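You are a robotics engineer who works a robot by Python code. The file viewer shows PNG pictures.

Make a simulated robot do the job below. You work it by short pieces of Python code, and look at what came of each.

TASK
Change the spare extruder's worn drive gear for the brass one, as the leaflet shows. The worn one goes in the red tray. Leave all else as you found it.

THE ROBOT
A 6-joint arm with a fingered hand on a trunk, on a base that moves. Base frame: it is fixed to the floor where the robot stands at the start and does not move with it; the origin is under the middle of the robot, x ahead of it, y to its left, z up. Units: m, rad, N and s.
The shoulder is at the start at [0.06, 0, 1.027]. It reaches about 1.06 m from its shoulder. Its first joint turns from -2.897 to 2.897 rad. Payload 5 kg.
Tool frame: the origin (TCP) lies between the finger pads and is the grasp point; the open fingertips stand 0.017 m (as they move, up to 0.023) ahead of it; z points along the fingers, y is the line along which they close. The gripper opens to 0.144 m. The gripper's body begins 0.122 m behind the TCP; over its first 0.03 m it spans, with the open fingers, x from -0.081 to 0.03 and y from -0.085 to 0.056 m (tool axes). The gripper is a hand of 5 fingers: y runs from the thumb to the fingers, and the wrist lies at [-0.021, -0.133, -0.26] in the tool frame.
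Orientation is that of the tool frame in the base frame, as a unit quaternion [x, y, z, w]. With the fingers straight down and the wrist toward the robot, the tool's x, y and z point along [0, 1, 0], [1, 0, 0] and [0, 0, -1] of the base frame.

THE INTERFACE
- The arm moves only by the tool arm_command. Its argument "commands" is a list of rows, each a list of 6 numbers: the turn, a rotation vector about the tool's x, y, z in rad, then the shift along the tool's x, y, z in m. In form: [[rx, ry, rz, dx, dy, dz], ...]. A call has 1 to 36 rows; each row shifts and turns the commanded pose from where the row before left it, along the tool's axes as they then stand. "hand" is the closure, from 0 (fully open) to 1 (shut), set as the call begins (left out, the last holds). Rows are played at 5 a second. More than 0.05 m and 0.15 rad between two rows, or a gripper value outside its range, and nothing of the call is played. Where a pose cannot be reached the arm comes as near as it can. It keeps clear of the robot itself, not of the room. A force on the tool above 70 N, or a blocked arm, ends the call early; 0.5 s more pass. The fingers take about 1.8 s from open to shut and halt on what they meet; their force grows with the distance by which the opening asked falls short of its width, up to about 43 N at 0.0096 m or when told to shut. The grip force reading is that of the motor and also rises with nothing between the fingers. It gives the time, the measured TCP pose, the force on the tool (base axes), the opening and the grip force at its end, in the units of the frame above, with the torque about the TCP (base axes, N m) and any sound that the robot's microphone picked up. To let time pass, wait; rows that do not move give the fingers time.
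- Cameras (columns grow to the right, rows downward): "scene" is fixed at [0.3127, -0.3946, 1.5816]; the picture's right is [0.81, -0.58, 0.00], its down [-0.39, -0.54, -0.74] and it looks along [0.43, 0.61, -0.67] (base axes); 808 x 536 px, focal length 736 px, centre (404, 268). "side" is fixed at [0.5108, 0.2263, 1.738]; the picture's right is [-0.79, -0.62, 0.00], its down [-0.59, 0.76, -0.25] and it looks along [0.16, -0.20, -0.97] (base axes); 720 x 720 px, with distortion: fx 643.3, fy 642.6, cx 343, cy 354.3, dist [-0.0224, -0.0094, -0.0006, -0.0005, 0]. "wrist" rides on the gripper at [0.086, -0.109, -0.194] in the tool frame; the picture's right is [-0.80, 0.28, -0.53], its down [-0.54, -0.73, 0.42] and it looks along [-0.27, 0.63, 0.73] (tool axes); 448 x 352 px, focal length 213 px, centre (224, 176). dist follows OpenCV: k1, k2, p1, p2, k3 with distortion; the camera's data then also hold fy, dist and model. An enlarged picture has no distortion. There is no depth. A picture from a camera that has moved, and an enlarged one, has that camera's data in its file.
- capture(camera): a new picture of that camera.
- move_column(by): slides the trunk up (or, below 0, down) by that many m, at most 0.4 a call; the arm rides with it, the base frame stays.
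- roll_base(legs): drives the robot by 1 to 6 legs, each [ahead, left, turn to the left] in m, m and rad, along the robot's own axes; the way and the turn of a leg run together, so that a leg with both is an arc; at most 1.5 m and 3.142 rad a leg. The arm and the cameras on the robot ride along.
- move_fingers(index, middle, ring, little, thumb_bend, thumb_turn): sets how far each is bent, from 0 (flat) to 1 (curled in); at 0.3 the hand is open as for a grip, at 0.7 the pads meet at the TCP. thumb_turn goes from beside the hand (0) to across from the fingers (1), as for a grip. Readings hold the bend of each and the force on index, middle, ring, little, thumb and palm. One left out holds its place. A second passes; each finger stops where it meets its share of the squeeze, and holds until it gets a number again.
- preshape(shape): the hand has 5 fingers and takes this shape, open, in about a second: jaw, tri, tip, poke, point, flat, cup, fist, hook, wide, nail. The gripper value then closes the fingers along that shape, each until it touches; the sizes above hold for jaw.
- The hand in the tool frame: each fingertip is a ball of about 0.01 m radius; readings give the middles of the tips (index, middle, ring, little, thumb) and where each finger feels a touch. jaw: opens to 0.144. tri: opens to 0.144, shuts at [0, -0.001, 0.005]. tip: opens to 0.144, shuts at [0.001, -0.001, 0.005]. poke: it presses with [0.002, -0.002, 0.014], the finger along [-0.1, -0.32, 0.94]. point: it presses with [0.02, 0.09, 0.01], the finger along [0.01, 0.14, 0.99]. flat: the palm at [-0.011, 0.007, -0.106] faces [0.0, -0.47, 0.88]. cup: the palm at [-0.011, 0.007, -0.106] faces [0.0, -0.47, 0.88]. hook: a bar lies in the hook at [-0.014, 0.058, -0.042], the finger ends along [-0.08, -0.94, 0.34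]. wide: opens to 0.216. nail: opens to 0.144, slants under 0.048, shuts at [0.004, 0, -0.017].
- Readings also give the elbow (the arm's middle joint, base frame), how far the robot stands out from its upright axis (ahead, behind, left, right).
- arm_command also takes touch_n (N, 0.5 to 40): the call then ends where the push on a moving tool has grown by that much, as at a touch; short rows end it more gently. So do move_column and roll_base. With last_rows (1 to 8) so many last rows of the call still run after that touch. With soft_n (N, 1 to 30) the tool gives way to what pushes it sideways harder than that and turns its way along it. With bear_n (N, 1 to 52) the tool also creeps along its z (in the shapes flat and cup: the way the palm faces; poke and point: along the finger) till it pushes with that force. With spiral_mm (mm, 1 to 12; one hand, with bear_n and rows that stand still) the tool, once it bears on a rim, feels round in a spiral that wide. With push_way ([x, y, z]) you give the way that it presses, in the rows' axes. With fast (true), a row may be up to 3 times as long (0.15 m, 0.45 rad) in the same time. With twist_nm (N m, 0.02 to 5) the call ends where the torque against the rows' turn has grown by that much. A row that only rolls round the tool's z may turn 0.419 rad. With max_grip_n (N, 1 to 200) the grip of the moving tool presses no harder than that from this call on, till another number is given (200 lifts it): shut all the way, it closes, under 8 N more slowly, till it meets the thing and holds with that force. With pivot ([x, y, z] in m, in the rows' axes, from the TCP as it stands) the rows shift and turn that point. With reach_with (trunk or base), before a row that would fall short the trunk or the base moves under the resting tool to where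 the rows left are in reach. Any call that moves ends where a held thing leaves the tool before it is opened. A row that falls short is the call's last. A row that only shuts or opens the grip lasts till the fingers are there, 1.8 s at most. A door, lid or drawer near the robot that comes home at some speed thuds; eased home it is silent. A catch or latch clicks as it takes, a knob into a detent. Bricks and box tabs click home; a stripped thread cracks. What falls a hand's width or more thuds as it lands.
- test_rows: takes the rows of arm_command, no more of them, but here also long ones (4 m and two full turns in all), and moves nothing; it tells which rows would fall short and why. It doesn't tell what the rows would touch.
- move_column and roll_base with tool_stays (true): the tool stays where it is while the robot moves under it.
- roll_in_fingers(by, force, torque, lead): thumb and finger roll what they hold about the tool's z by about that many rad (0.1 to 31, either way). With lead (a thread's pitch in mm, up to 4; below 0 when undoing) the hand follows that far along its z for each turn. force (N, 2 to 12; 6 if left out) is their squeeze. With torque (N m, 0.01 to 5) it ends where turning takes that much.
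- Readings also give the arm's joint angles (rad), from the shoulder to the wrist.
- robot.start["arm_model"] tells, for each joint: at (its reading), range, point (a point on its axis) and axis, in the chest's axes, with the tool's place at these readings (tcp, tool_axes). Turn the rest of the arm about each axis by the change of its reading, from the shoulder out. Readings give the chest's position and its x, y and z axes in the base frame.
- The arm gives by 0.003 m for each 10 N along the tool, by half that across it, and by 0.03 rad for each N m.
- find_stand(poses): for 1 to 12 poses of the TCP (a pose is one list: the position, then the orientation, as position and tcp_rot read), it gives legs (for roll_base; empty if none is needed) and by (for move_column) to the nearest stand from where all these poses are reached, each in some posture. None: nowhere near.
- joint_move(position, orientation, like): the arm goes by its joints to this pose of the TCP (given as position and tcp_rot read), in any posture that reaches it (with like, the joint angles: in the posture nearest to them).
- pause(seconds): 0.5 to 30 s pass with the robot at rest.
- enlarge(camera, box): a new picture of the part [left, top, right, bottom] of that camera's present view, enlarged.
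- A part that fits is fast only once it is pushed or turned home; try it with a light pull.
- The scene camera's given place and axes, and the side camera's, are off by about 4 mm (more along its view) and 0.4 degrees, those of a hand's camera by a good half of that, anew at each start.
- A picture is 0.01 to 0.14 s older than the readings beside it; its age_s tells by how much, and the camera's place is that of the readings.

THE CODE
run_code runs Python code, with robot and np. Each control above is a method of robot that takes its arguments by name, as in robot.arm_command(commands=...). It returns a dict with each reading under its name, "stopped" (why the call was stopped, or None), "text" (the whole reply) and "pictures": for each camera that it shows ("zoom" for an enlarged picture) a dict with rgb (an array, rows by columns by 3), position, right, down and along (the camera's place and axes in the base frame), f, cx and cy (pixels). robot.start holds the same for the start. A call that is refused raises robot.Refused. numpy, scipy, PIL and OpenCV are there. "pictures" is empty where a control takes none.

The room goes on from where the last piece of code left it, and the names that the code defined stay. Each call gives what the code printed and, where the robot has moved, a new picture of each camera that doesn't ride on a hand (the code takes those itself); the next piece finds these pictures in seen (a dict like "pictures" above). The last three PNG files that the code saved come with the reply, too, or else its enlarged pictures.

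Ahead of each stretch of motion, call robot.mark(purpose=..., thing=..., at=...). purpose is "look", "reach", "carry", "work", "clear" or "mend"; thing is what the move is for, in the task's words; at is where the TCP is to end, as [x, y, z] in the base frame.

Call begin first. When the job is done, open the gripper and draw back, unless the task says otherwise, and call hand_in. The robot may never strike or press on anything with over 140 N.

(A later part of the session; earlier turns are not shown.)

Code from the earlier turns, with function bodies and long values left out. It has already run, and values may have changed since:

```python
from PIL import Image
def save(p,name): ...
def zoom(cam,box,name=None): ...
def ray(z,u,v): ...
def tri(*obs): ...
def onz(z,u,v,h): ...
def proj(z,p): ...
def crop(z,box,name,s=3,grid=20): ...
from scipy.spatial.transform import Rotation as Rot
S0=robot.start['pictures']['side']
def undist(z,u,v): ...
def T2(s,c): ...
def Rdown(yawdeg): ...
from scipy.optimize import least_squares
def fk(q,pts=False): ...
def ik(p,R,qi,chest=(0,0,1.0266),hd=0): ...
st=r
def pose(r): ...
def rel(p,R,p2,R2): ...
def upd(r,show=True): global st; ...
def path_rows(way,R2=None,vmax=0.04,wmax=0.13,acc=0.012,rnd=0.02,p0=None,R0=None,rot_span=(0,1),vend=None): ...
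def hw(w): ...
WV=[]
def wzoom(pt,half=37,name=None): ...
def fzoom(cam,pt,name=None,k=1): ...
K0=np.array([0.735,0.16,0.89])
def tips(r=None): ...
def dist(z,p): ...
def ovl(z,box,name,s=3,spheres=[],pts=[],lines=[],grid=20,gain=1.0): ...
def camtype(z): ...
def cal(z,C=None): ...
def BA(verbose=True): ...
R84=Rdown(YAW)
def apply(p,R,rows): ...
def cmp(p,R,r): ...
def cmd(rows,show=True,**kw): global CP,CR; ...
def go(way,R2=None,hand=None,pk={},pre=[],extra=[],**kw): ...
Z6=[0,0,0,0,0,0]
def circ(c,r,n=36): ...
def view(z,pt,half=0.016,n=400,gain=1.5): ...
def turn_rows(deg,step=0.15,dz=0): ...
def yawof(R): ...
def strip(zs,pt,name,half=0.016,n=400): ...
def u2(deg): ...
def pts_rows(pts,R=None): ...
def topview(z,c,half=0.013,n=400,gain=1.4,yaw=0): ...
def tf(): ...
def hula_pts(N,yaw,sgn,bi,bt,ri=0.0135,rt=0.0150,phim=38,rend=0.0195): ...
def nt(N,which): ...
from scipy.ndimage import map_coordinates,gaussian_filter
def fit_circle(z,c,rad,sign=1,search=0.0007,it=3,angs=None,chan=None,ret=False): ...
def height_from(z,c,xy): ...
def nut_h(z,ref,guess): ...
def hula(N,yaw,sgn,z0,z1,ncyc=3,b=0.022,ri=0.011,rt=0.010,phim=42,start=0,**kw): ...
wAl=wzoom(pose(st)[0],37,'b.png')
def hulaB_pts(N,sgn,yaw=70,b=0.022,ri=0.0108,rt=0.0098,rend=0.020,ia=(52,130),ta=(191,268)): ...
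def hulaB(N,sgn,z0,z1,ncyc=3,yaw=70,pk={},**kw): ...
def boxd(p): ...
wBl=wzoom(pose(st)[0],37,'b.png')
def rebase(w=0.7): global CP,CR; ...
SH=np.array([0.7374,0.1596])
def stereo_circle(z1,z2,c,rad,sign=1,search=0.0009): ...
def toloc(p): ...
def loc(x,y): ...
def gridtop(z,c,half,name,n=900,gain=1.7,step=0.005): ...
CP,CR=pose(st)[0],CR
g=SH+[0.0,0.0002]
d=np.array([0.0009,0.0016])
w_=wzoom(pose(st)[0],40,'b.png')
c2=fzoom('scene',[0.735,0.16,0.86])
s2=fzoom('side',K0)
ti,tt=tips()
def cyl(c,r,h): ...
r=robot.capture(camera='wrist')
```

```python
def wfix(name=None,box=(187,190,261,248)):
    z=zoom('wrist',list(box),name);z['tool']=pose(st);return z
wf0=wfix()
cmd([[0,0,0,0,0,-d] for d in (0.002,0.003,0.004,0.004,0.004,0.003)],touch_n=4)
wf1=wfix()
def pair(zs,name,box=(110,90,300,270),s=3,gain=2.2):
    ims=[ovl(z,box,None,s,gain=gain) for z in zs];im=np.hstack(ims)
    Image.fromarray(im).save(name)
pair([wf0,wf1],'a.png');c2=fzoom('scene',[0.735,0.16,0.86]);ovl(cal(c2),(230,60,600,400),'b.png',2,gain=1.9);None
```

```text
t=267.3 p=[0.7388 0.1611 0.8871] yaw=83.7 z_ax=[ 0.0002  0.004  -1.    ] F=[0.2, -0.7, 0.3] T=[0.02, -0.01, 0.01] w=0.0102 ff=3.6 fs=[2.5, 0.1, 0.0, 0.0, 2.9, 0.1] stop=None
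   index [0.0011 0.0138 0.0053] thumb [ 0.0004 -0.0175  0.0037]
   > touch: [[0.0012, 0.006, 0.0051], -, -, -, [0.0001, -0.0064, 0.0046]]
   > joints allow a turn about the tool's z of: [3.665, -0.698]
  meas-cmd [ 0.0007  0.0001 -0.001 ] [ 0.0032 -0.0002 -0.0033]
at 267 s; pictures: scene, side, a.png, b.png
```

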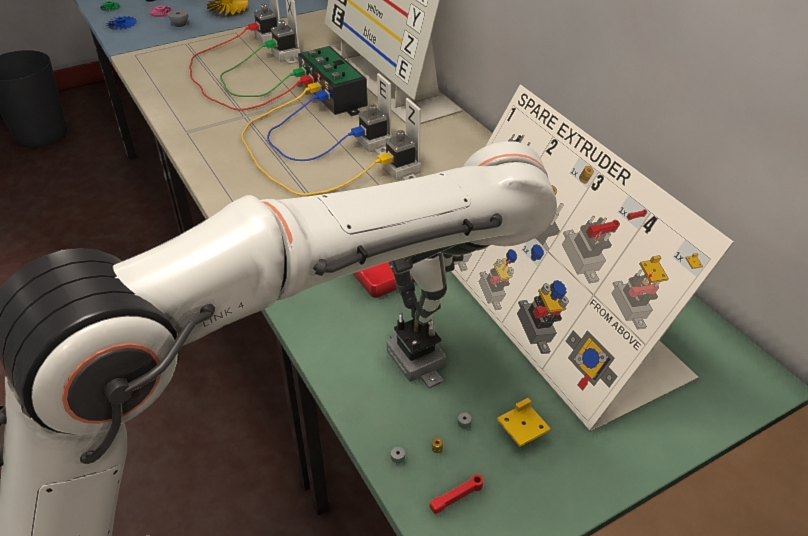

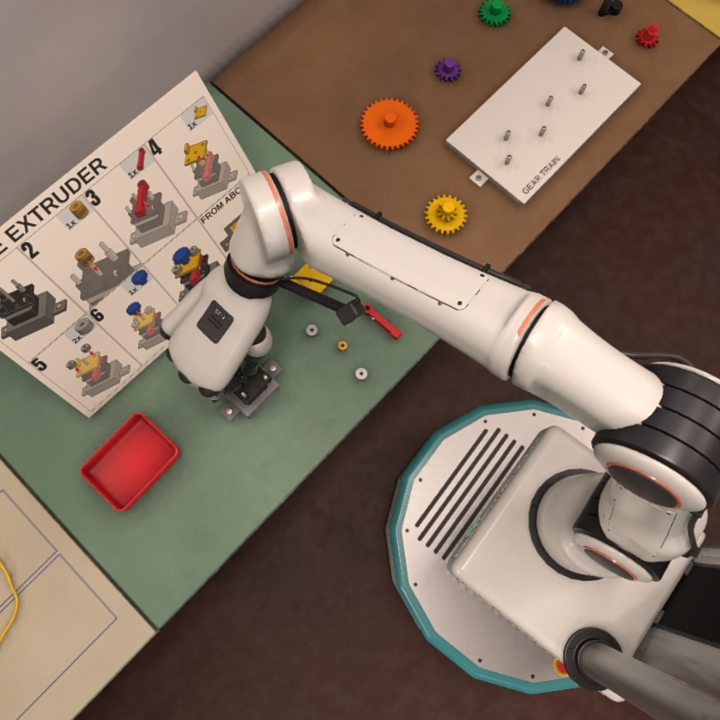

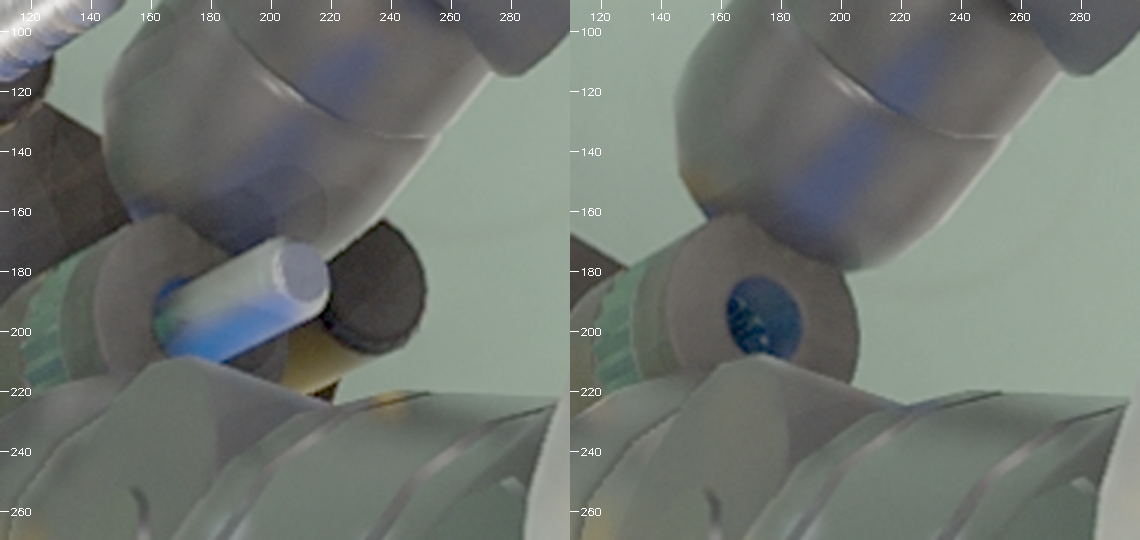

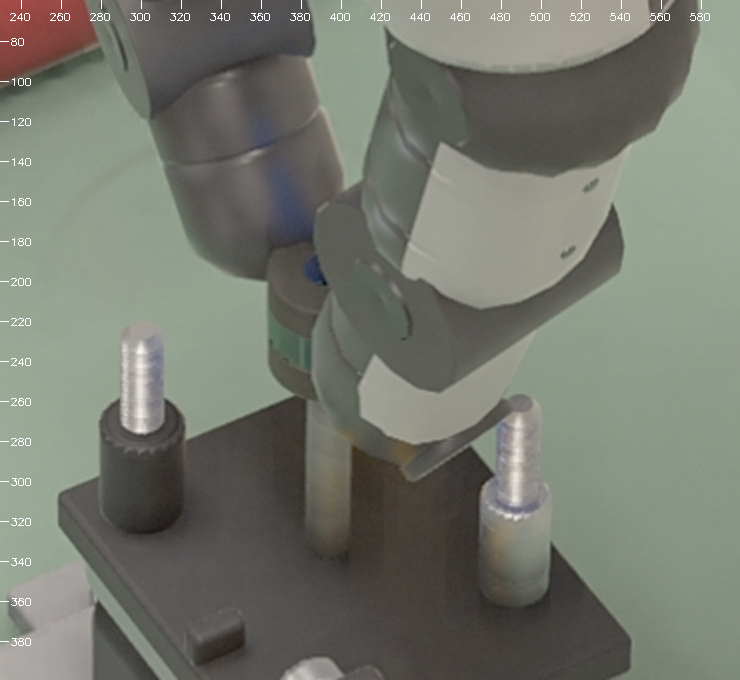

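```python
rebase(0.6)
Sc=cal(S0)
tc=[onz(Sc,*undist(S0,u,v),0.808) for u,v in ((138,412),(180,452),(122,511),(80,470))];print(tc,np.mean(tc,0))
TR=np.mean(tc,0)[:2]+[-0.006,-0.005]
rows=path_rows([[CP[0],CP[1],0.915],[TR[0]-0.005,TR[1]-0.03,0.90],[*TR,0.86],[*TR,0.811]],Rdown(68),p0=CP,R0=CR,rnd=[0.012,0.05,0.03],acc=0.006,vmax=0.03,vend=0.007,rot_span=(0.15,0.8))
print(len(rows),robot.test_rows(commands=rows)['text'])
print(np.array([p for p,_ in apply(CP,CR,rows)]))
```

```text
[array([0.8421, 0.2888, 0.808 ]), array([0.7548, 0.2947, 0.808 ]), array([0.7646, 0.4078, 0.808 ]), array([0.8513, 0.4028, 0.808 ])] [0.8032 0.3485 0.808 ]
13 every row is in reach
fingertips at the last pose, as now bent (base frame): [[0.802, 0.357, 0.806], [0.807, 0.336, 0.887], [0.827, 0.322, 0.897], [0.842, 0.315, 0.906], [0.791, 0.328, 0.807]]
[[0.7385 0.1611 0.8875]
 [0.7385 0.1611 0.8935]
 [0.7386 0.1612 0.9054]
 [0.7429 0.1736 0.9138]
 [0.7508 0.196  0.9116]
 [0.7606 0.2239 0.9088]
 [0.7705 0.2519 0.9061]
 [0.7803 0.2799 0.9029]
 [0.7892 0.3073 0.8954]
 [0.7949 0.3301 0.8778]
 [0.7968 0.3411 0.8525]
 [0.7972 0.3435 0.8319]
 [0.7972 0.3435 0.818 ]
 [0.7972 0.3435 0.811 ]]
at 267 s; pictures: scene, side
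```

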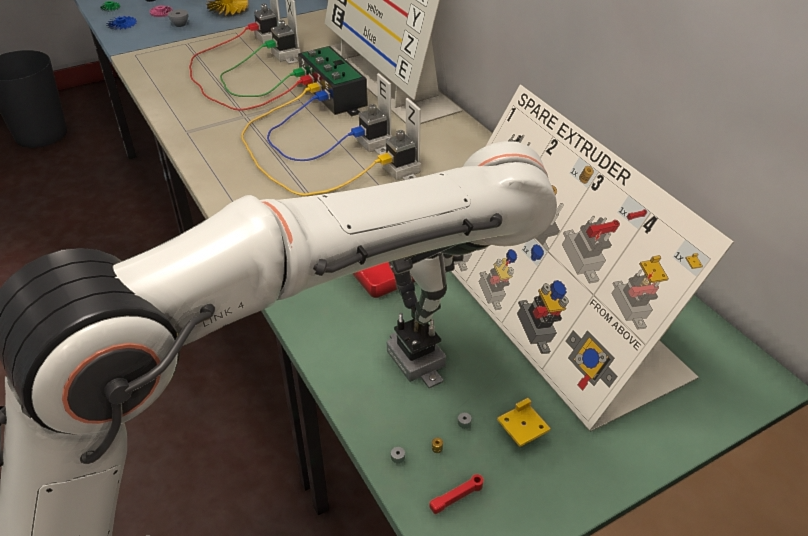

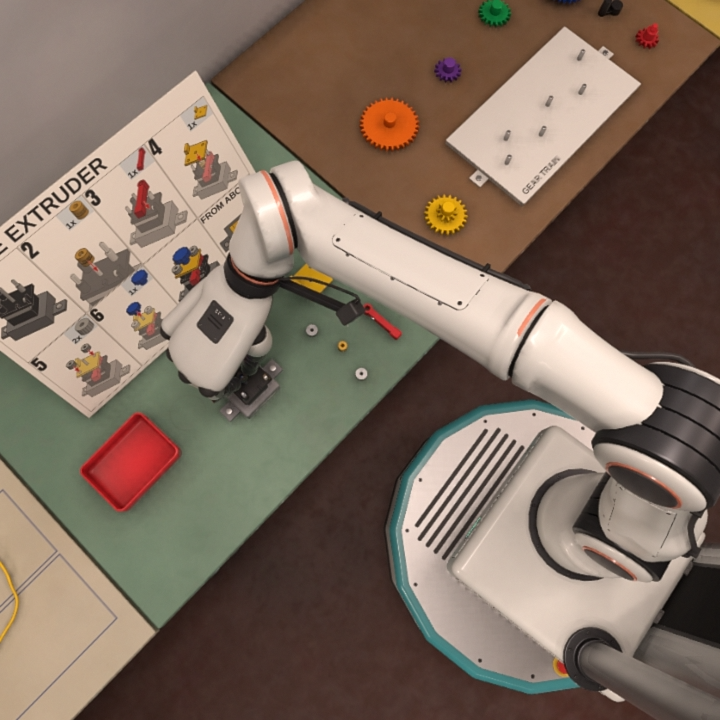

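```python
robot.mark(purpose='carry',thing='worn gear to the red tray',at=[*TR,0.801])
cmd(rows)
if not st['stopped']:
    cmd([[0,0,0,0,0,0.0015]]*10,touch_n=2.5)
wf=wfix('a.png');s2=fzoom('side',[*TR,0.8],'b.png')
```

```text
t=270.4 p=[0.797  0.3446 0.8101] yaw=67.9 z_ax=[ 0.0039 -0.0008 -1.    ] F=[0.4, -0.6, -0.4] T=[0.02, -0.03, 0.01] w=0.0113 ff=2.9 fs=[2.7, 0.0, 0.0, 0.1, 2.6, 0.0] stop=None
   index [0.0009 0.0157 0.0059] thumb [ 0.0004 -0.0175  0.0037]
   > touch: [[0.0005, 0.0065, 0.0051], -, -, -, [0.0002, -0.0064, 0.0047]]
   > joints allow a turn about the tool's z of: [2.618, -1.047]
  meas-cmd [-0.0002  0.0011 -0.0009] [-0.0008 -0.0039 -0.0026]
t=272.5 p=[0.7973 0.3441 0.8015] yaw=67.9 z_ax=[ 0.0039 -0.0008 -1.    ] F=[0.1, -0.3, 0.2] T=[-0.02, 0.02, 0.03] w=0.0122 ff=3.6 fs=[2.6, 0.0, 0.0, 0.0, 2.6, 0.0] stop=stopped in row 8: the force on the tool changed by as much as was asked; the commanded pose now lies on the row's line, as far along as the tool got
   index [0.0011 0.0142 0.0052] thumb [ 0.0004 -0.0175  0.0037]
   > touch: [[0.001, 0.006, 0.0056], -, -, -, [0.0006, -0.0065, 0.0042]]
   > joints allow a turn about the tool's z of: [0.524, -1.047]
   > stopped in row 8: the force on the tool changed by as much as was asked; the commanded pose now lies on the row's line, as far along as the tool got
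  meas-cmd [0.0001 0.0006 0.    ] [-0.0008 -0.0039 -0.0026]
at 273 s; pictures: scene, side, a.png, b.png
```

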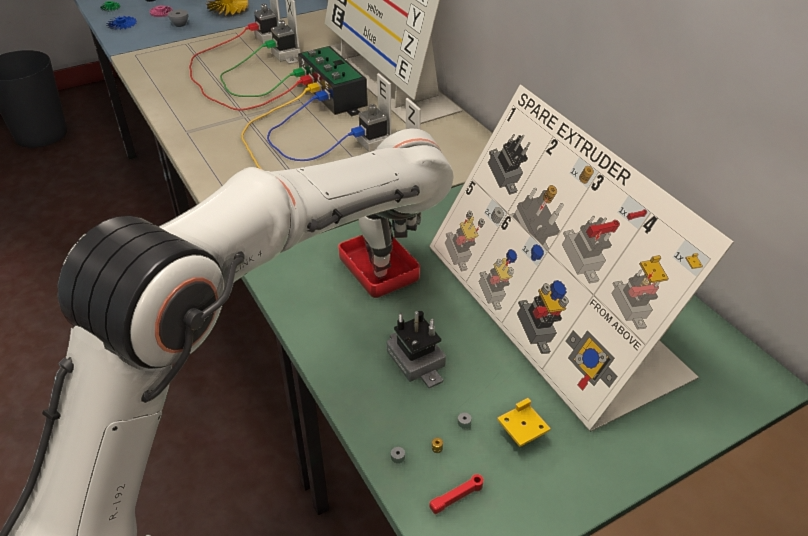

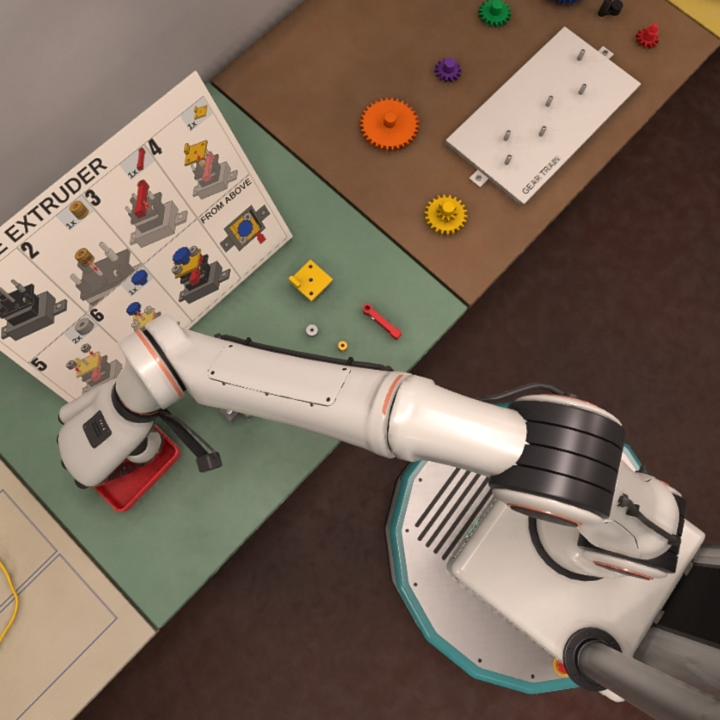

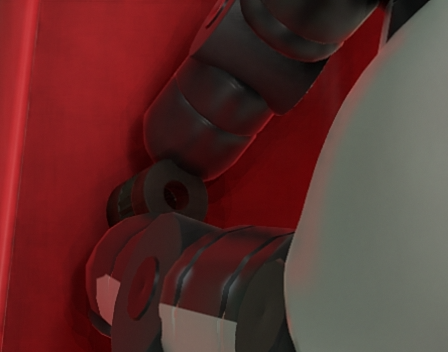

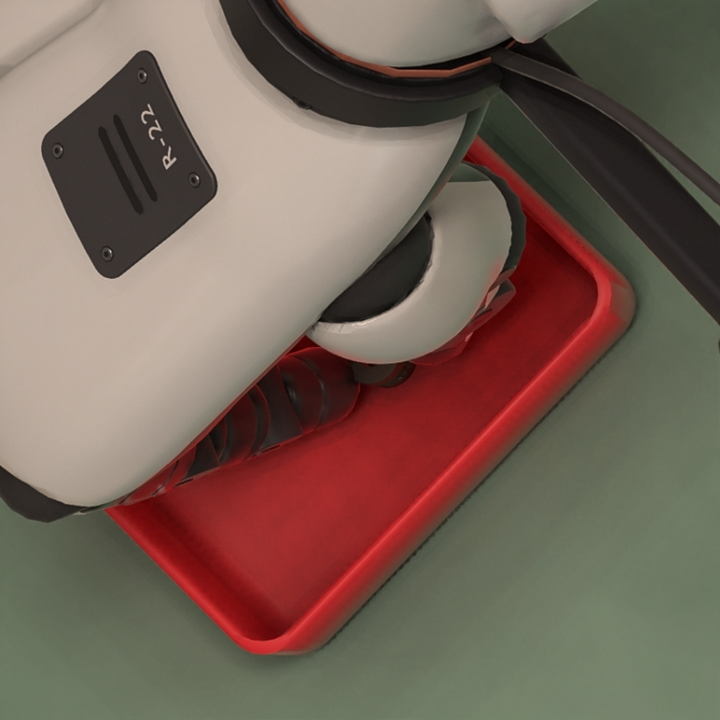

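```python
robot.mark(purpose='clear',thing='worn gear in the red tray',at=[CP[0],CP[1],0.85])
cmd([Z6],hand=hw(0.023))
go([[CP[0],CP[1],0.85]],pk=dict(acc=0.01));rebase()
BG=np.array([0.6697,0.022])
c_sh=fzoom('scene',[0.735,0.16,0.86])
robot.mark(purpose='reach',thing='brass gear',at=[*BG,0.797])
go([[0.78,0.31,0.915],[0.69,0.07,0.925],[*BG,0.87],[*BG,0.812]],R84,pk=dict(rnd=[0.05,0.045,0.03],vend=0.007,rot_span=(0.1,0.8)));rebase(0.5)
s2=fzoom('side',[*BG,0.8]);c2=fzoom('scene',[*BG,0.8]);wf=wfix()
ti,tt=tips();print(ti,tt,(ti+tt)/2)
ovl(cal(s2),(200,200,560,560),'a.png',2,[(ti,0.009),(tt,0.0105)],gain=1.7);ovl(cal(c2),(230,100,600,440),'b.png',2,[(ti,0.009),(tt,0.0105)],gain=1.9)
s_tr=fzoom('side',[*TR,0.8],'c.png');s_sh=fzoom('side',K0)
```

```text
t=274.0 p=[0.7969 0.3434 0.8007] yaw=67.9 z_ax=[ 0.0039 -0.0008 -1.    ] F=[-0.9, -0.9, 1.3] T=[0.0, -0.03, -0.01] w=0.0235 ff=0.1 fs=[0.7, 0.1, 0.1, 0.0, 0.0, 0.1] stop=None
   index [0.0014 0.0198 0.0048] thumb [-0.0004 -0.0228  0.0038]
   > mean force: [-0.18, -0.03, 0.92]
   > touch: [[0.0045, 0.0221, 0.0187], -, -, -, -]
   > joints allow a turn about the tool's z of: [0.524, -1.047]
  meas-cmd [-0.0003 -0.0001 -0.0008] [-0.0008 -0.0039 -0.0026]
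t=275.3 p=[0.7983 0.3454 0.8518] yaw=67.9 z_ax=[ 0.0004  0.002  -1.    ] F=[-0.1, -0.5, 0.5] T=[0.05, 0.01, -0.02] w=0.0253 ff=0.1 fs=[0.0, 0.0, 0.0, 0.0, 0.0, 0.0] stop=None
   index [0.0012 0.0225 0.0058] thumb [-0.0004 -0.0228  0.0038]
   > joints allow a turn about the tool's z of: [2.618, -1.047]
  meas-cmd [0.0011 0.0019 0.0018] [ 0.002  -0.0004 -0.0026]
t=278.7 p=[0.6678 0.0214 0.8103] yaw=83.7 z_ax=[-0.0022 -0.0039 -1.    ] F=[-0.1, 0.2, -0.3] T=[-0.01, -0.01, 0.04] w=0.0254 ff=0.1 fs=[0.0, 0.0, 0.1, 0.1, 0.0, 0.0] stop=None
   index [0.0012 0.0225 0.0058] thumb [-0.0004 -0.0228  0.0038]
   > joints allow a turn about the tool's z of: [1.222, -0.524]
  meas-cmd [-0.0019 -0.0006 -0.0017] [-0.0039  0.0022 -0.0035]
[0.6691 0.0439 0.8044] [ 0.6657 -0.0013  0.8066] [0.6674 0.0213 0.8055]
at 279 s; pictures: scene, side, a.png, b.png, c.png
```

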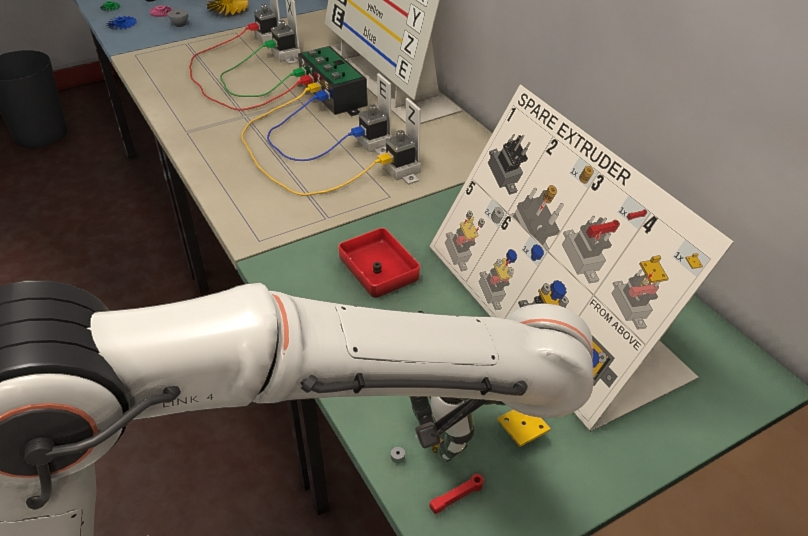

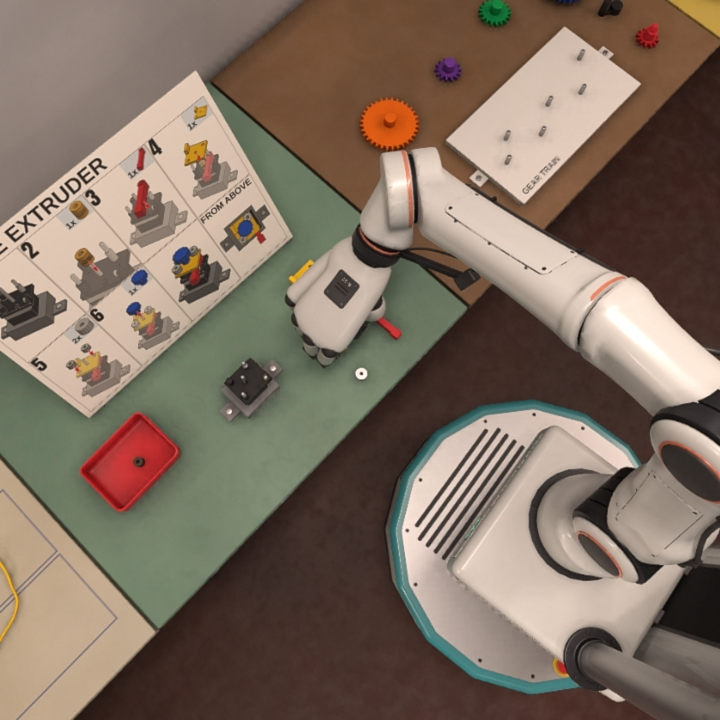

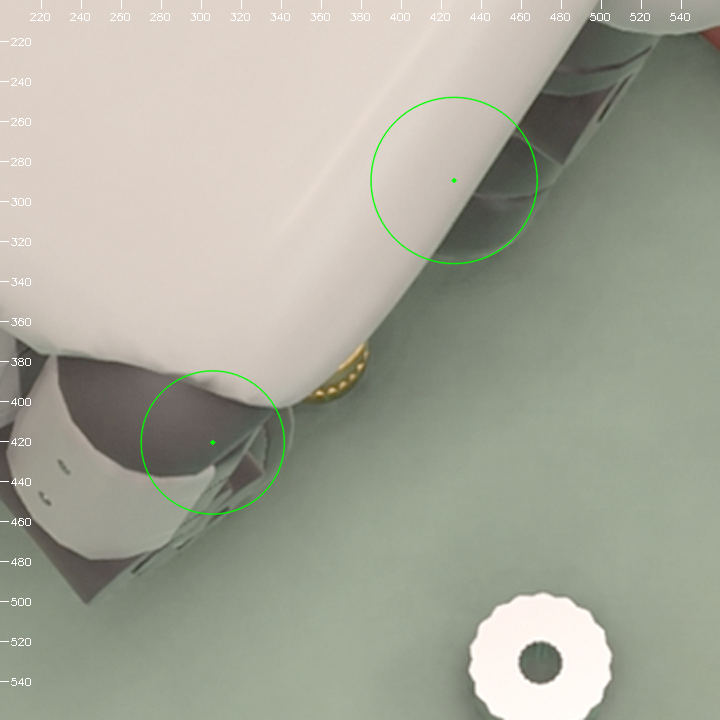

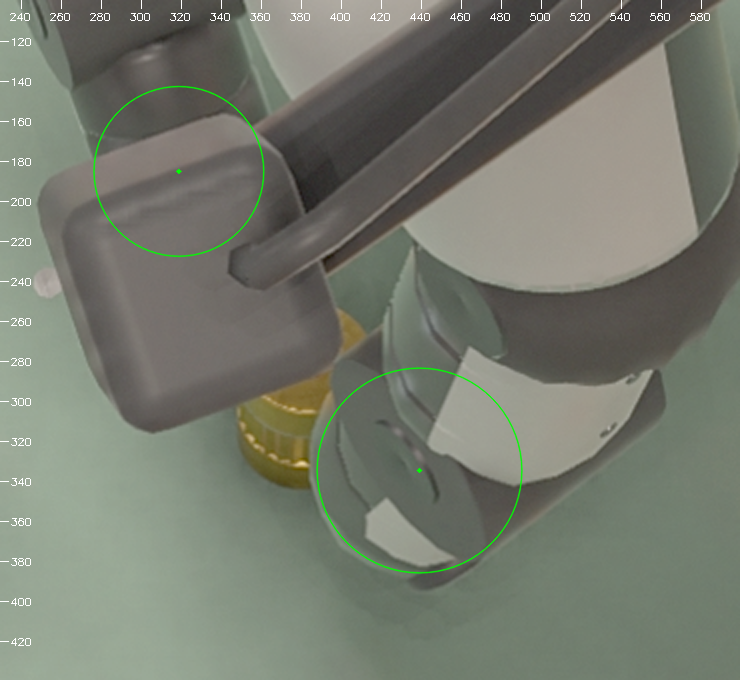

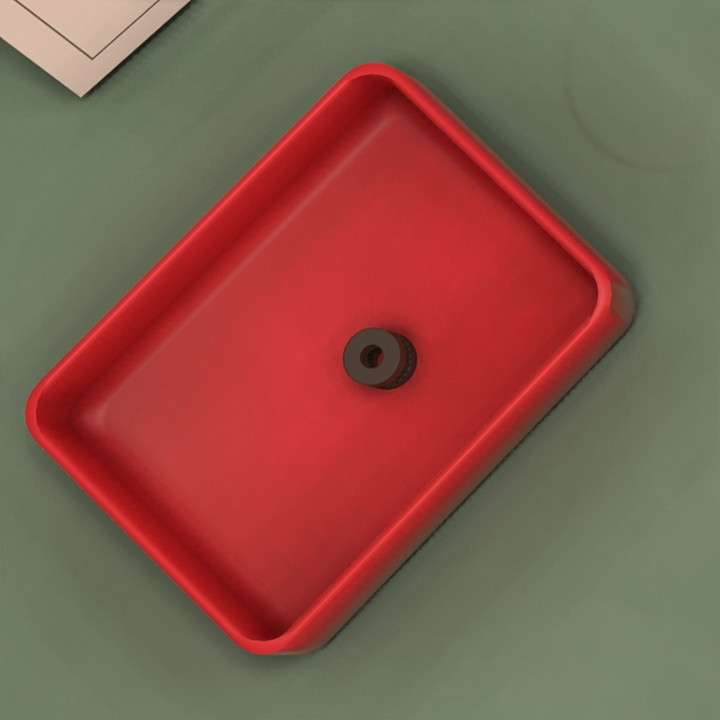

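```python
ps=[];Rs=[]
for z in WV[4:]:
    p,R=z['tool'];ps.append(R.T@(z['position']-p));Rs.append(R.T@np.column_stack([z['right'],z['down'],z['along']]))
ps=np.array(ps);print(ps.mean(0),ps.std(0),len(ps))
WCp=np.median(ps,0);WCR=Rot.from_matrix(np.array(Rs)).mean().as_matrix()
def intool(z):
    o=dict(z);o['position']=WCp.copy();o['right'],o['down'],o['along']=WCR.T.copy();return o   # cal() is applied by the users
z=intool(wf1);c_,r_=fit_circle(z,onz(cal(z),175.5,196,0.0045),0.0028,angs=np.arange(-60,240,5));print('worn in hand',c_,r_)
for nm,zz,h,uv in (('nutA',wAl,0.0023,(204,191)),('nutB',wBl,0.001,(211,164))):
    z=intool(zz);print(nm,fit_circle(z,onz(cal(z),*uv,h),0.0028)[0])
z=intool(wf);zt=pose(st)[0][2]-0.7950
p,R=pose(st);guess=R.T@(np.array([*BG,0.7955])-p);print(guess,proj(cal(z),guess))
ovl(cal(z),(60,60,330,300),'a.png',3,lines=[circ(guess,0.0068),circ(guess,0.0028)],gain=1.8);None
```

```text
[ 0.0863 -0.1093 -0.1943] [0.0009 0.0008 0.0009] 40
worn in hand [-0.0006 -0.0013  0.0045] 0.002741958917027866
nutA [-0.001  -0.0026  0.0023]
nutB [-0.0004  0.0008  0.001 ]
[-0.0018  0.0009  0.0148] [155.853  203.7928]
at 279 s; pictures: a.png
```

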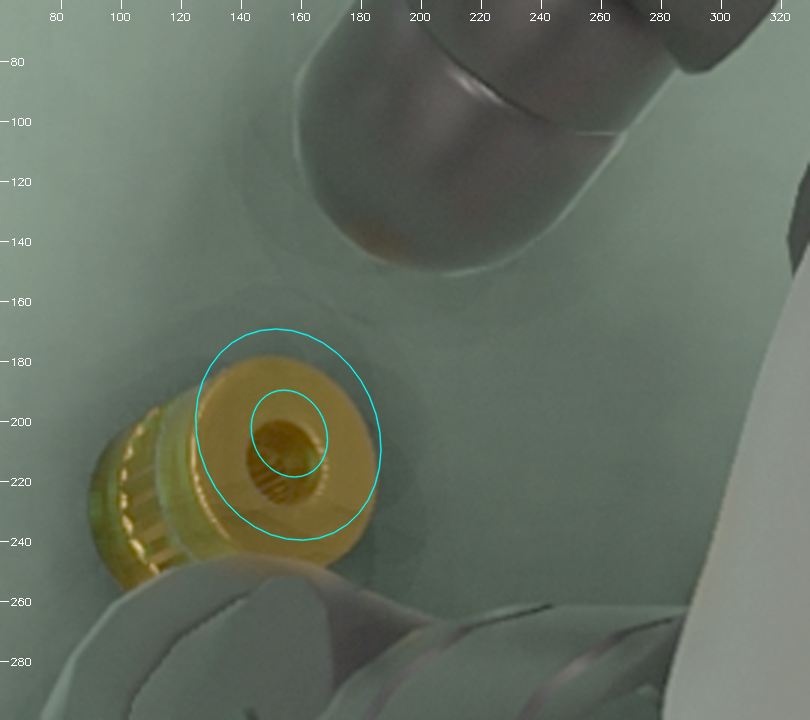

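```python
REF=np.array([-0.0006,-0.0013])   # where a well-centred part shows in the hand camera
def see_in_tool(z,guess,rad,sign=1,angs=None,search=0.0012):
    zz=intool(z);c_,r_=fit_circle(zz,guess,rad,sign,search=search,angs=angs);return c_,r_
print(see_in_tool(wf,onz(cal(intool(wf)),155,213.5,0.0148),0.0028))
d=np.array([0.0016,0.0002])
cmd(pts_rows([CP+[*(d*0.5),-0.003],CP+[*d,-0.006],CP+[*d,-0.009]]+[CP+[*d,-0.009-0.0015*k] for k in range(1,7)]),touch_n=3)
wf=wfix();zt=0.0025
c_,r_=see_in_tool(wf,[-0.0006,-0.0013,zt],0.0028,search=0.002);print(c_,r_,c_[:2]-REF)
ovl(cal(intool(wf)),(60,60,330,300),'a.png',3,lines=[circ(c_,0.0068),circ(c_,0.0028)],gain=1.8);None
```

```text
(array([-0.0022, -0.0011,  0.0148]), np.float64(0.002720073146920024))
t=280.9 p=[0.6698 0.0198 0.7971] yaw=83.7 z_ax=[-0.0002 -0.004  -1.    ] F=[0.0, -0.1, 0.0] T=[-0.02, 0.01, -0.01] w=0.0247 ff=5.5 fs=[0.7, 0.0, 0.0, 0.0, 0.7, 0.0] stop=stopped in row 8: the force on the tool changed by as much as was asked; the commanded pose now lies on the row's line, as far along as the tool got
   index [0.0017 0.0168 0.0043] thumb [ 0.0013 -0.0177  0.0022]
   > touch: [[-0.0004, 0.0073, 0.0038], -, -, -, [0.0017, -0.0076, 0.0026]]
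   > joints allow a turn about the tool's z of: [1.222, -0.524]
   > stopped in row 8: the force on the tool changed by as much as was asked; the commanded pose now lies on the row's line, as far along as the tool got
  meas-cmd [-0.0006 -0.0021  0.    ] [-0.0033 -0.0002 -0.0029]
[-0.0007  0.0002  0.0025] 0.002747872217940238 [-0.0001  0.0015]
at 281 s; pictures: scene, side, a.png
```

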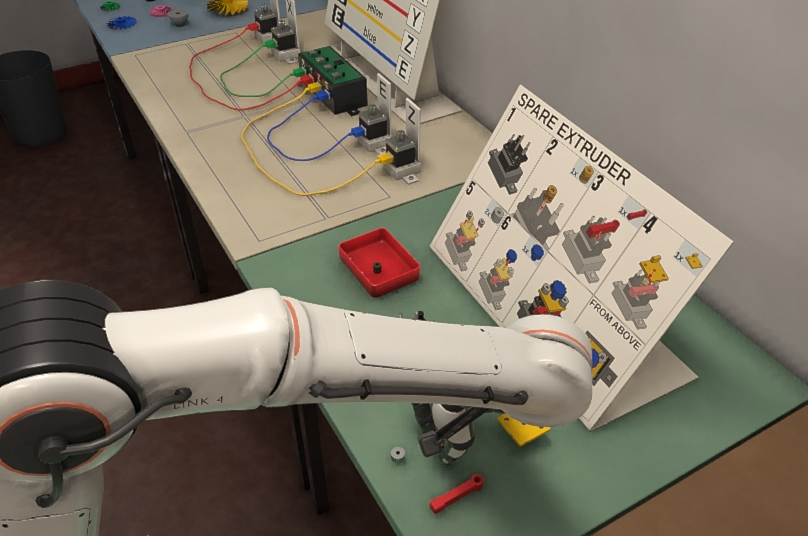

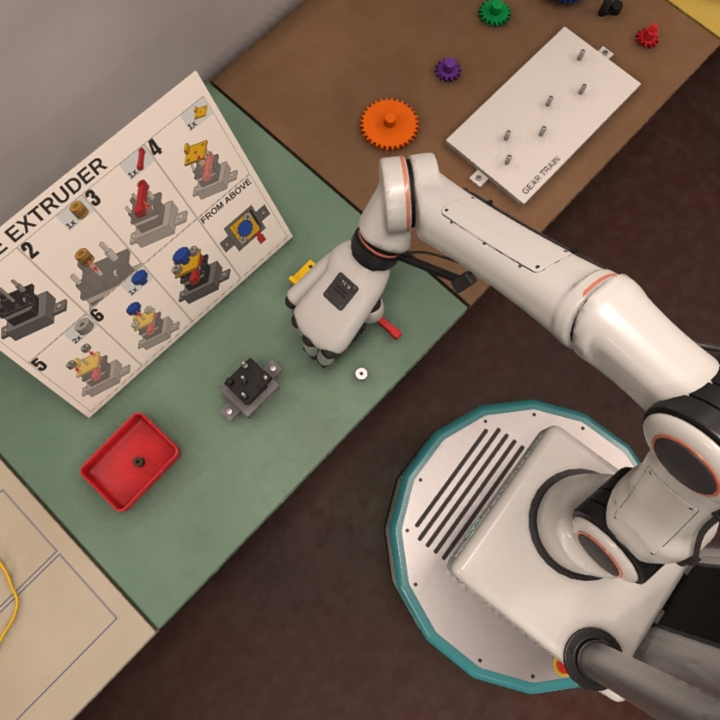

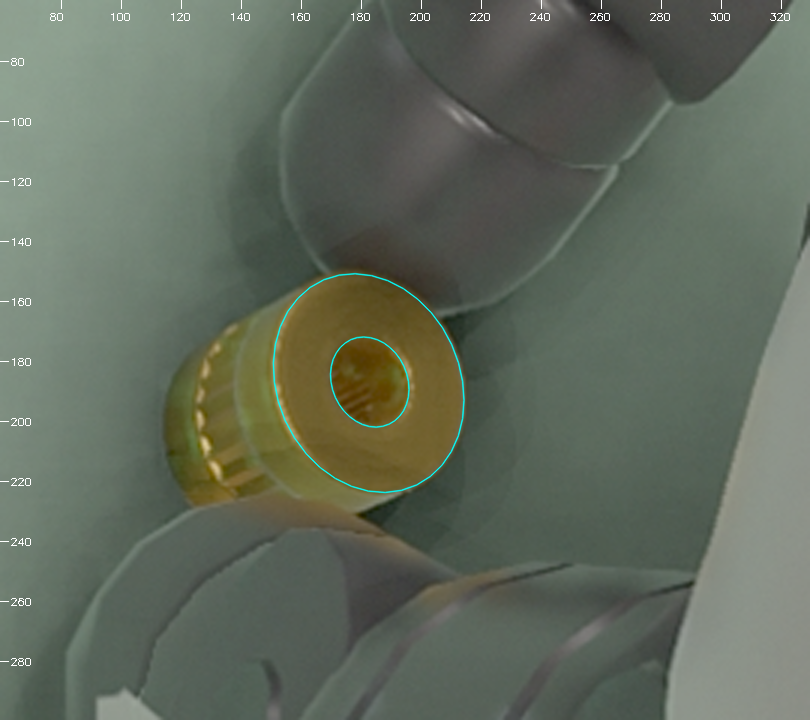

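```python
cmd([Z6]*3,hand=1.0,max_grip_n=6,bear_n=3)
wf0=wfix()
robot.mark(purpose='carry',thing='brass gear onto the shaft',at=[*SH,0.857])
cmd([[0,0,0,0,0,-d] for d in (0.002,0.004,0.006)])
wf1=wfix();pair([wf0,wf1],'a.png',box=(90,90,300,270),gain=1.8)
```

```text
t=282.3 p=[0.6689 0.0199 0.7985] yaw=83.7 z_ax=[-0.0001 -0.002  -1.    ] F=[-0.7, 0.2, 2.4] T=[0.01, 0.01, 0.02] w=0.0185 ff=6.2 fs=[4.2, 0.0, 0.0, 0.1, 2.6, 0.0] stop=None
   index [0.0011 0.0154 0.0038] thumb [ 0.0013 -0.0167  0.0024]
   > mean force: [-0.48, -0.19, 2.97]
   > touch: [[0.002, 0.0103, 0.0076], -, -, -, [0.0015, -0.0068, 0.0036]]
   > joints allow a turn about the tool's z of: [1.222, -0.524]
  meas-cmd [-0.0015 -0.002   0.    ] [-0.0013 -0.0003 -0.0029]
t=283.4 p=[0.669  0.0221 0.8067] yaw=83.7 z_ax=[-0.0002 -0.004  -1.    ] F=[-0.3, 0.3, 0.9] T=[0.01, -0.01, 0.0] w=0.0188 ff=6.1 fs=[2.5, 0.2, 0.0, 0.0, 2.5, 0.0] stop=None
   index [0.0011 0.0154 0.0038] thumb [ 0.0013 -0.0159  0.0029]
   > touch: [[0.002, 0.0071, 0.0041], -, -, -, [0.0018, -0.0073, 0.0026]]
   > joints allow a turn about the tool's z of: [1.222, -0.524]
  meas-cmd [-0.0014  0.0002 -0.0038] [-0.0033 -0.0002 -0.0029]
at 283 s; pictures: scene, side, a.png
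```

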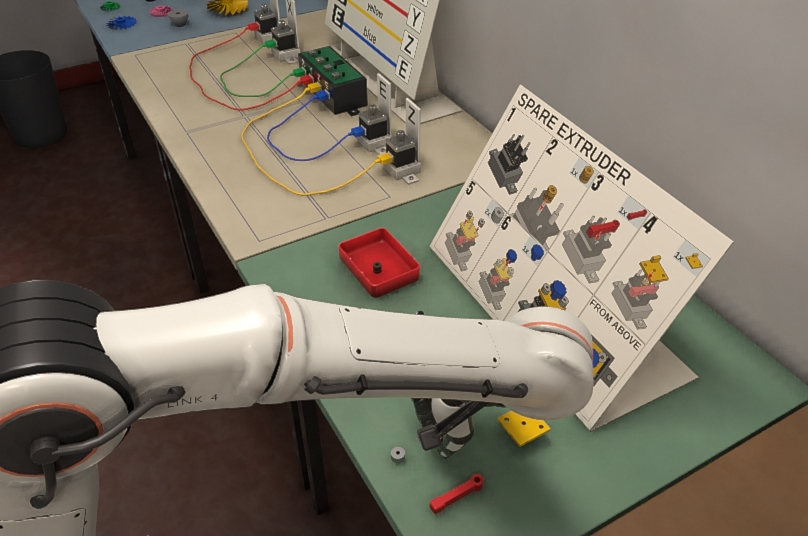

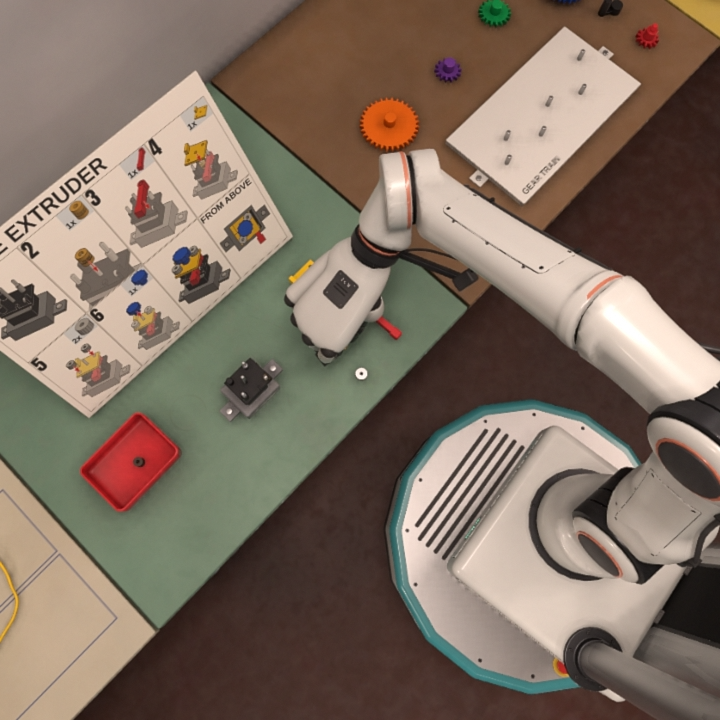

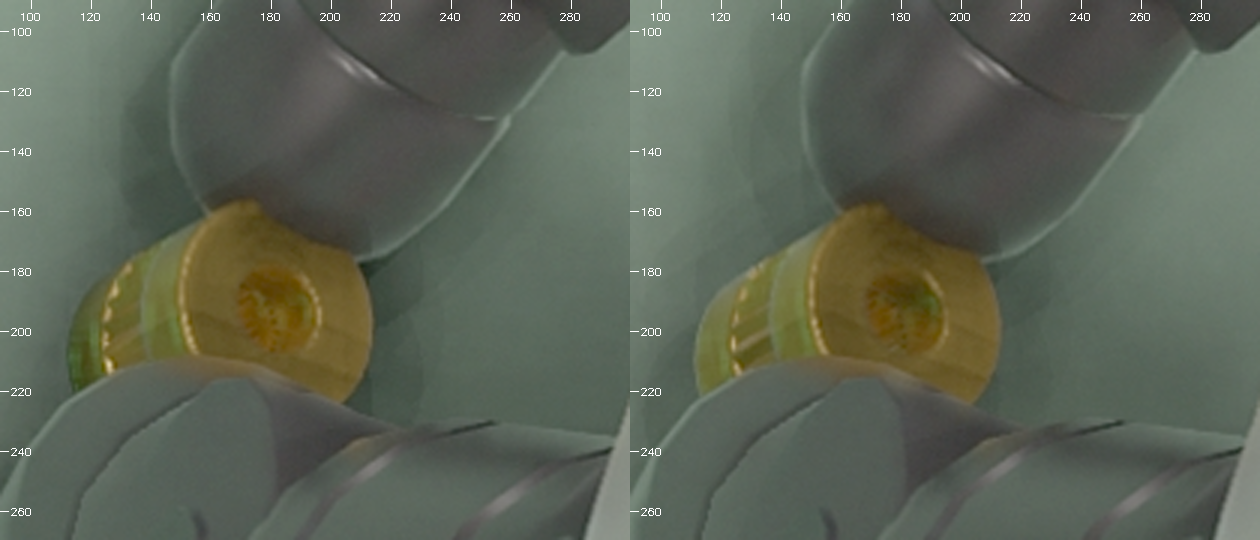

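```python
rebase(0.85)
g=SH+[0.0006,0.0]
go([[0.672,0.03,0.87],[0.70,0.09,0.918],[*g,0.918],[*g,0.899]],R84,pk=dict(rnd=[0.04,0.035,0.016],acc=0.008,vmax=0.03,vend=0.005));rebase(0.5)
wf=wfix();s2=fzoom('side',K0);c2=fzoom('scene',[0.735,0.16,0.87])
p,R=pose(st);gt=p+R@[0.0008,0,0.003]
L=cyl(gt,0.0068,0.0135)
ovl(cal(s2),(260,250,460,450),'a.png',4,lines=L,pts=[[*SH,0.8766]],gain=1.7);ovl(cal(c2),(290,110,500,320),'b.png',4,lines=L,pts=[[*SH,0.8766]],gain=1.9);ovl(wf,(60,90,300,300),'c.png',3,gain=1.8);None
```

```text
t=286.1 p=[0.7395 0.1596 0.8993] yaw=83.8 z_ax=[-0.0021 -0.0019 -1.    ] F=[-0.2, 0.8, 0.6] T=[-0.01, -0.01, -0.04] w=0.0187 ff=6.3 fs=[2.5, 0.0, 0.0, 0.0, 2.6, 0.0] stop=None
   index [0.0011 0.0154 0.0038] thumb [ 0.0013 -0.0159  0.0029]
   > touch: [[0.0007, 0.0072, 0.0047], -, -, -, [0.0007, -0.0069, 0.003]]
   > joints allow a turn about the tool's z of: [3.491, -0.698]
  meas-cmd [0.0015 0.     0.0003] [-0.0019  0.0021 -0.0015]
at 286 s; pictures: scene, side, a.png, b.png, c.png
```

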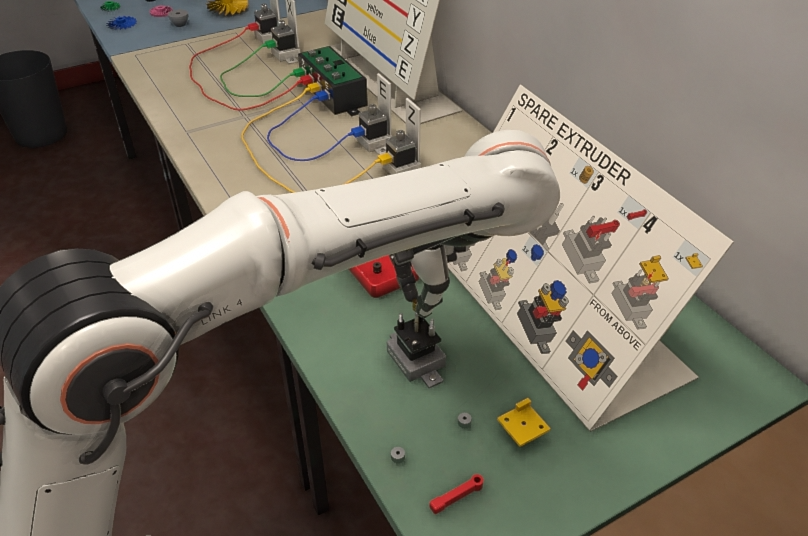

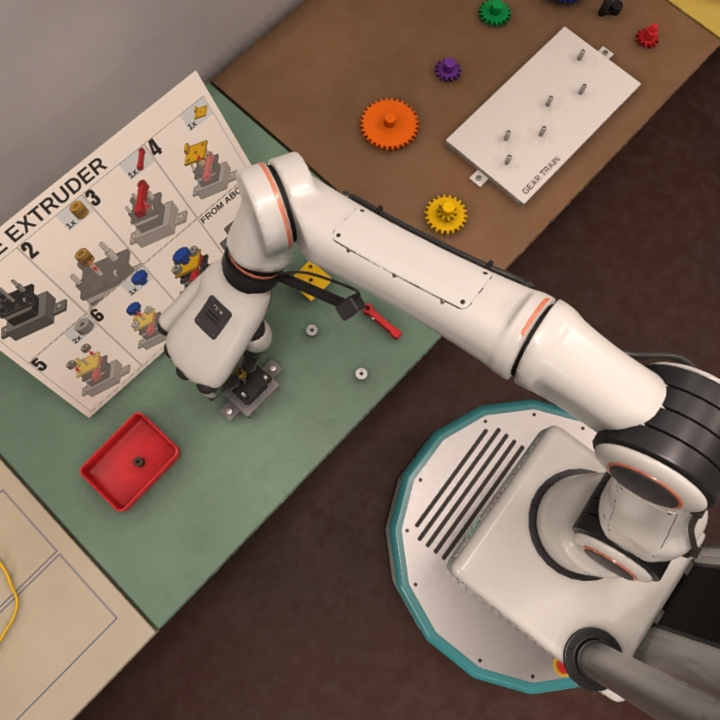

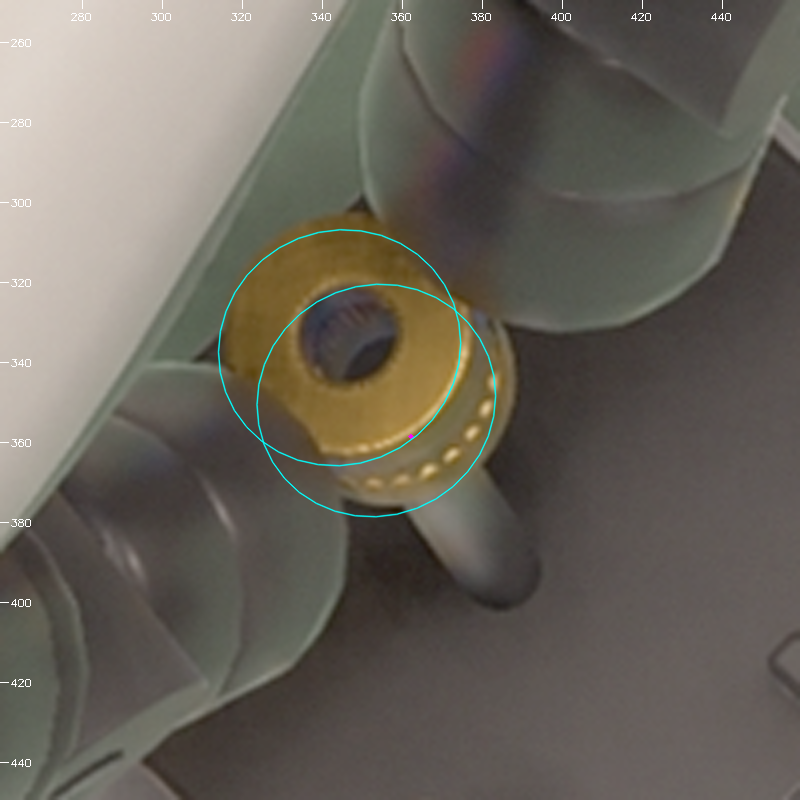

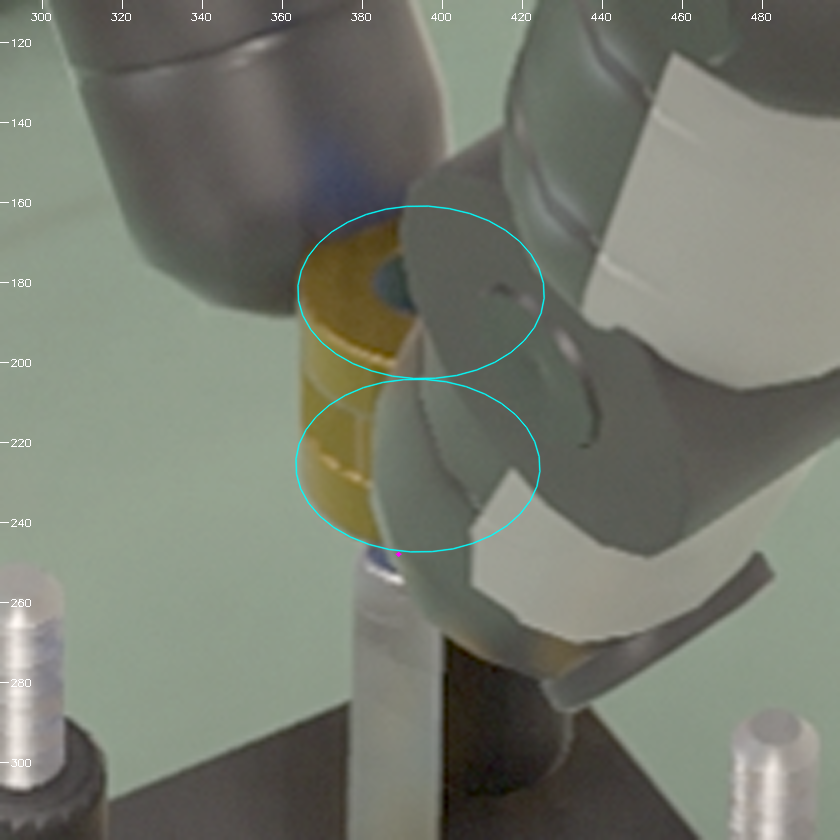

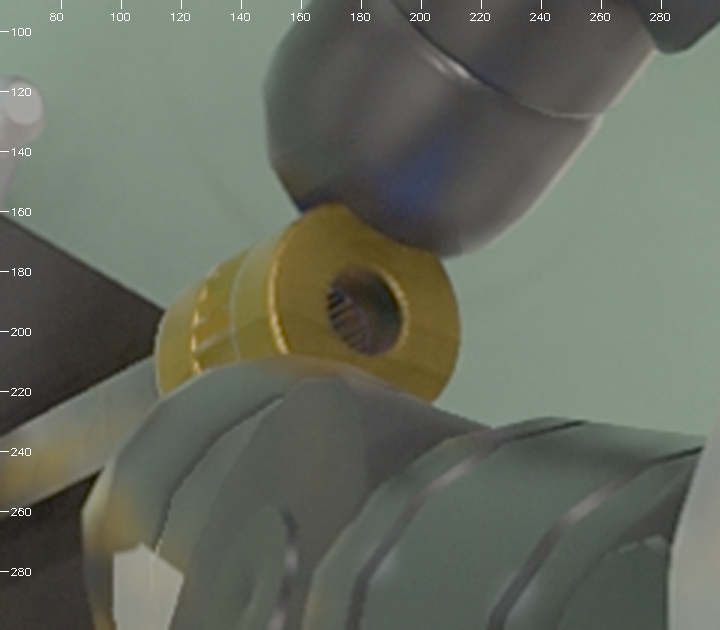

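```python
def edge_pts(z,c,rad,angs,sign,chan=None,search=0.001):
    z=cal(z);img=z['rgb'].astype(float);g=img.mean(2) if chan is None else img@np.array(chan,float)
    g=gaussian_filter(g,0.7);A=np.radians(angs);rs=np.linspace(rad-search,rad+search,61)
    Pw=np.array(c)+np.stack([np.outer(np.cos(A),rs),np.outer(np.sin(A),rs),np.zeros((len(A),61))],-1)-z['position']
    w=Pw@z['along'];u=z['cx']+z['f']*(Pw@z['right'])/w;v=z['cy']+z['f']*(Pw@z['down'])/w
    d=np.gradient(map_coordinates(g,[v,u],order=3,mode='nearest'),axis=1)*sign;k=d.argmax(1);i=np.arange(len(A))
    return [(z,u[j,k[j]],v[j,k[j]]) for j in i]
def fit3d(c,specs,it=2):
    c=np.array(c,float)
    for _ in range(it):
        E=[(e,s[1]) for s in specs for e in edge_pts(s[0],c,*s[1:])]
        def f(x): return [ (np.linalg.norm(onz(z,u,v,x[2])[:2]-x[:2])-rad)*1e4 for (z,u,v),rad in E]
        s=least_squares(f,c,x_scale=1e-4,loss='cauchy');c=s.x
    return c,np.sqrt(np.median(s.fun**2))*0.1
YB=[0.5,0.5,-1]
gt0=tri((cal(s2),346.5,332.8),(cal(c2),395.5,180))[0];print(gt0)
gt,e=fit3d(gt0,[(s2,0.0028,np.arange(0,360,10),1,YB),(c2,0.0028,np.arange(110,200,8),1,YB)]);print('top',gt,e)
gb,e=fit3d(gt-[0,0,0.0135],[(s2,0.0068,np.arange(130,225,5),-1,YB),(c2,0.0068,np.arange(150,205,4),-1,[1,0,-1])]);print('bottom',gb,e)
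stop_=stereo_circle(s_sh,c_sh,[*SH,0.8766],0.0016,-1,0.0005);print('shaft',stop_)
ovl(cal(s2),(290,280,410,400),'a.png',6,lines=[circ(gt,0.0028),circ(gb,0.0068)],gain=1.7);ovl(cal(c2),(340,140,460,280),'b.png',6,lines=[circ(gt,0.0028),circ(gt,0.0068),circ(gb,0.0068)],gain=1.9);None
```

```text
[0.7384 0.1589 0.8979]
top [0.7383 0.1589 0.8977] 0.028708410864175894
bottom [0.7387 0.159  0.8833] 0.04077630122368247
shaft (array([0.7376, 0.1596, 0.876 ]), np.float64(0.0015978661047183508), np.float64(0.0019143653563031605), array([ 0.0002, -0.0001,  0.0001]))
at 286 s; pictures: a.png, b.png
```

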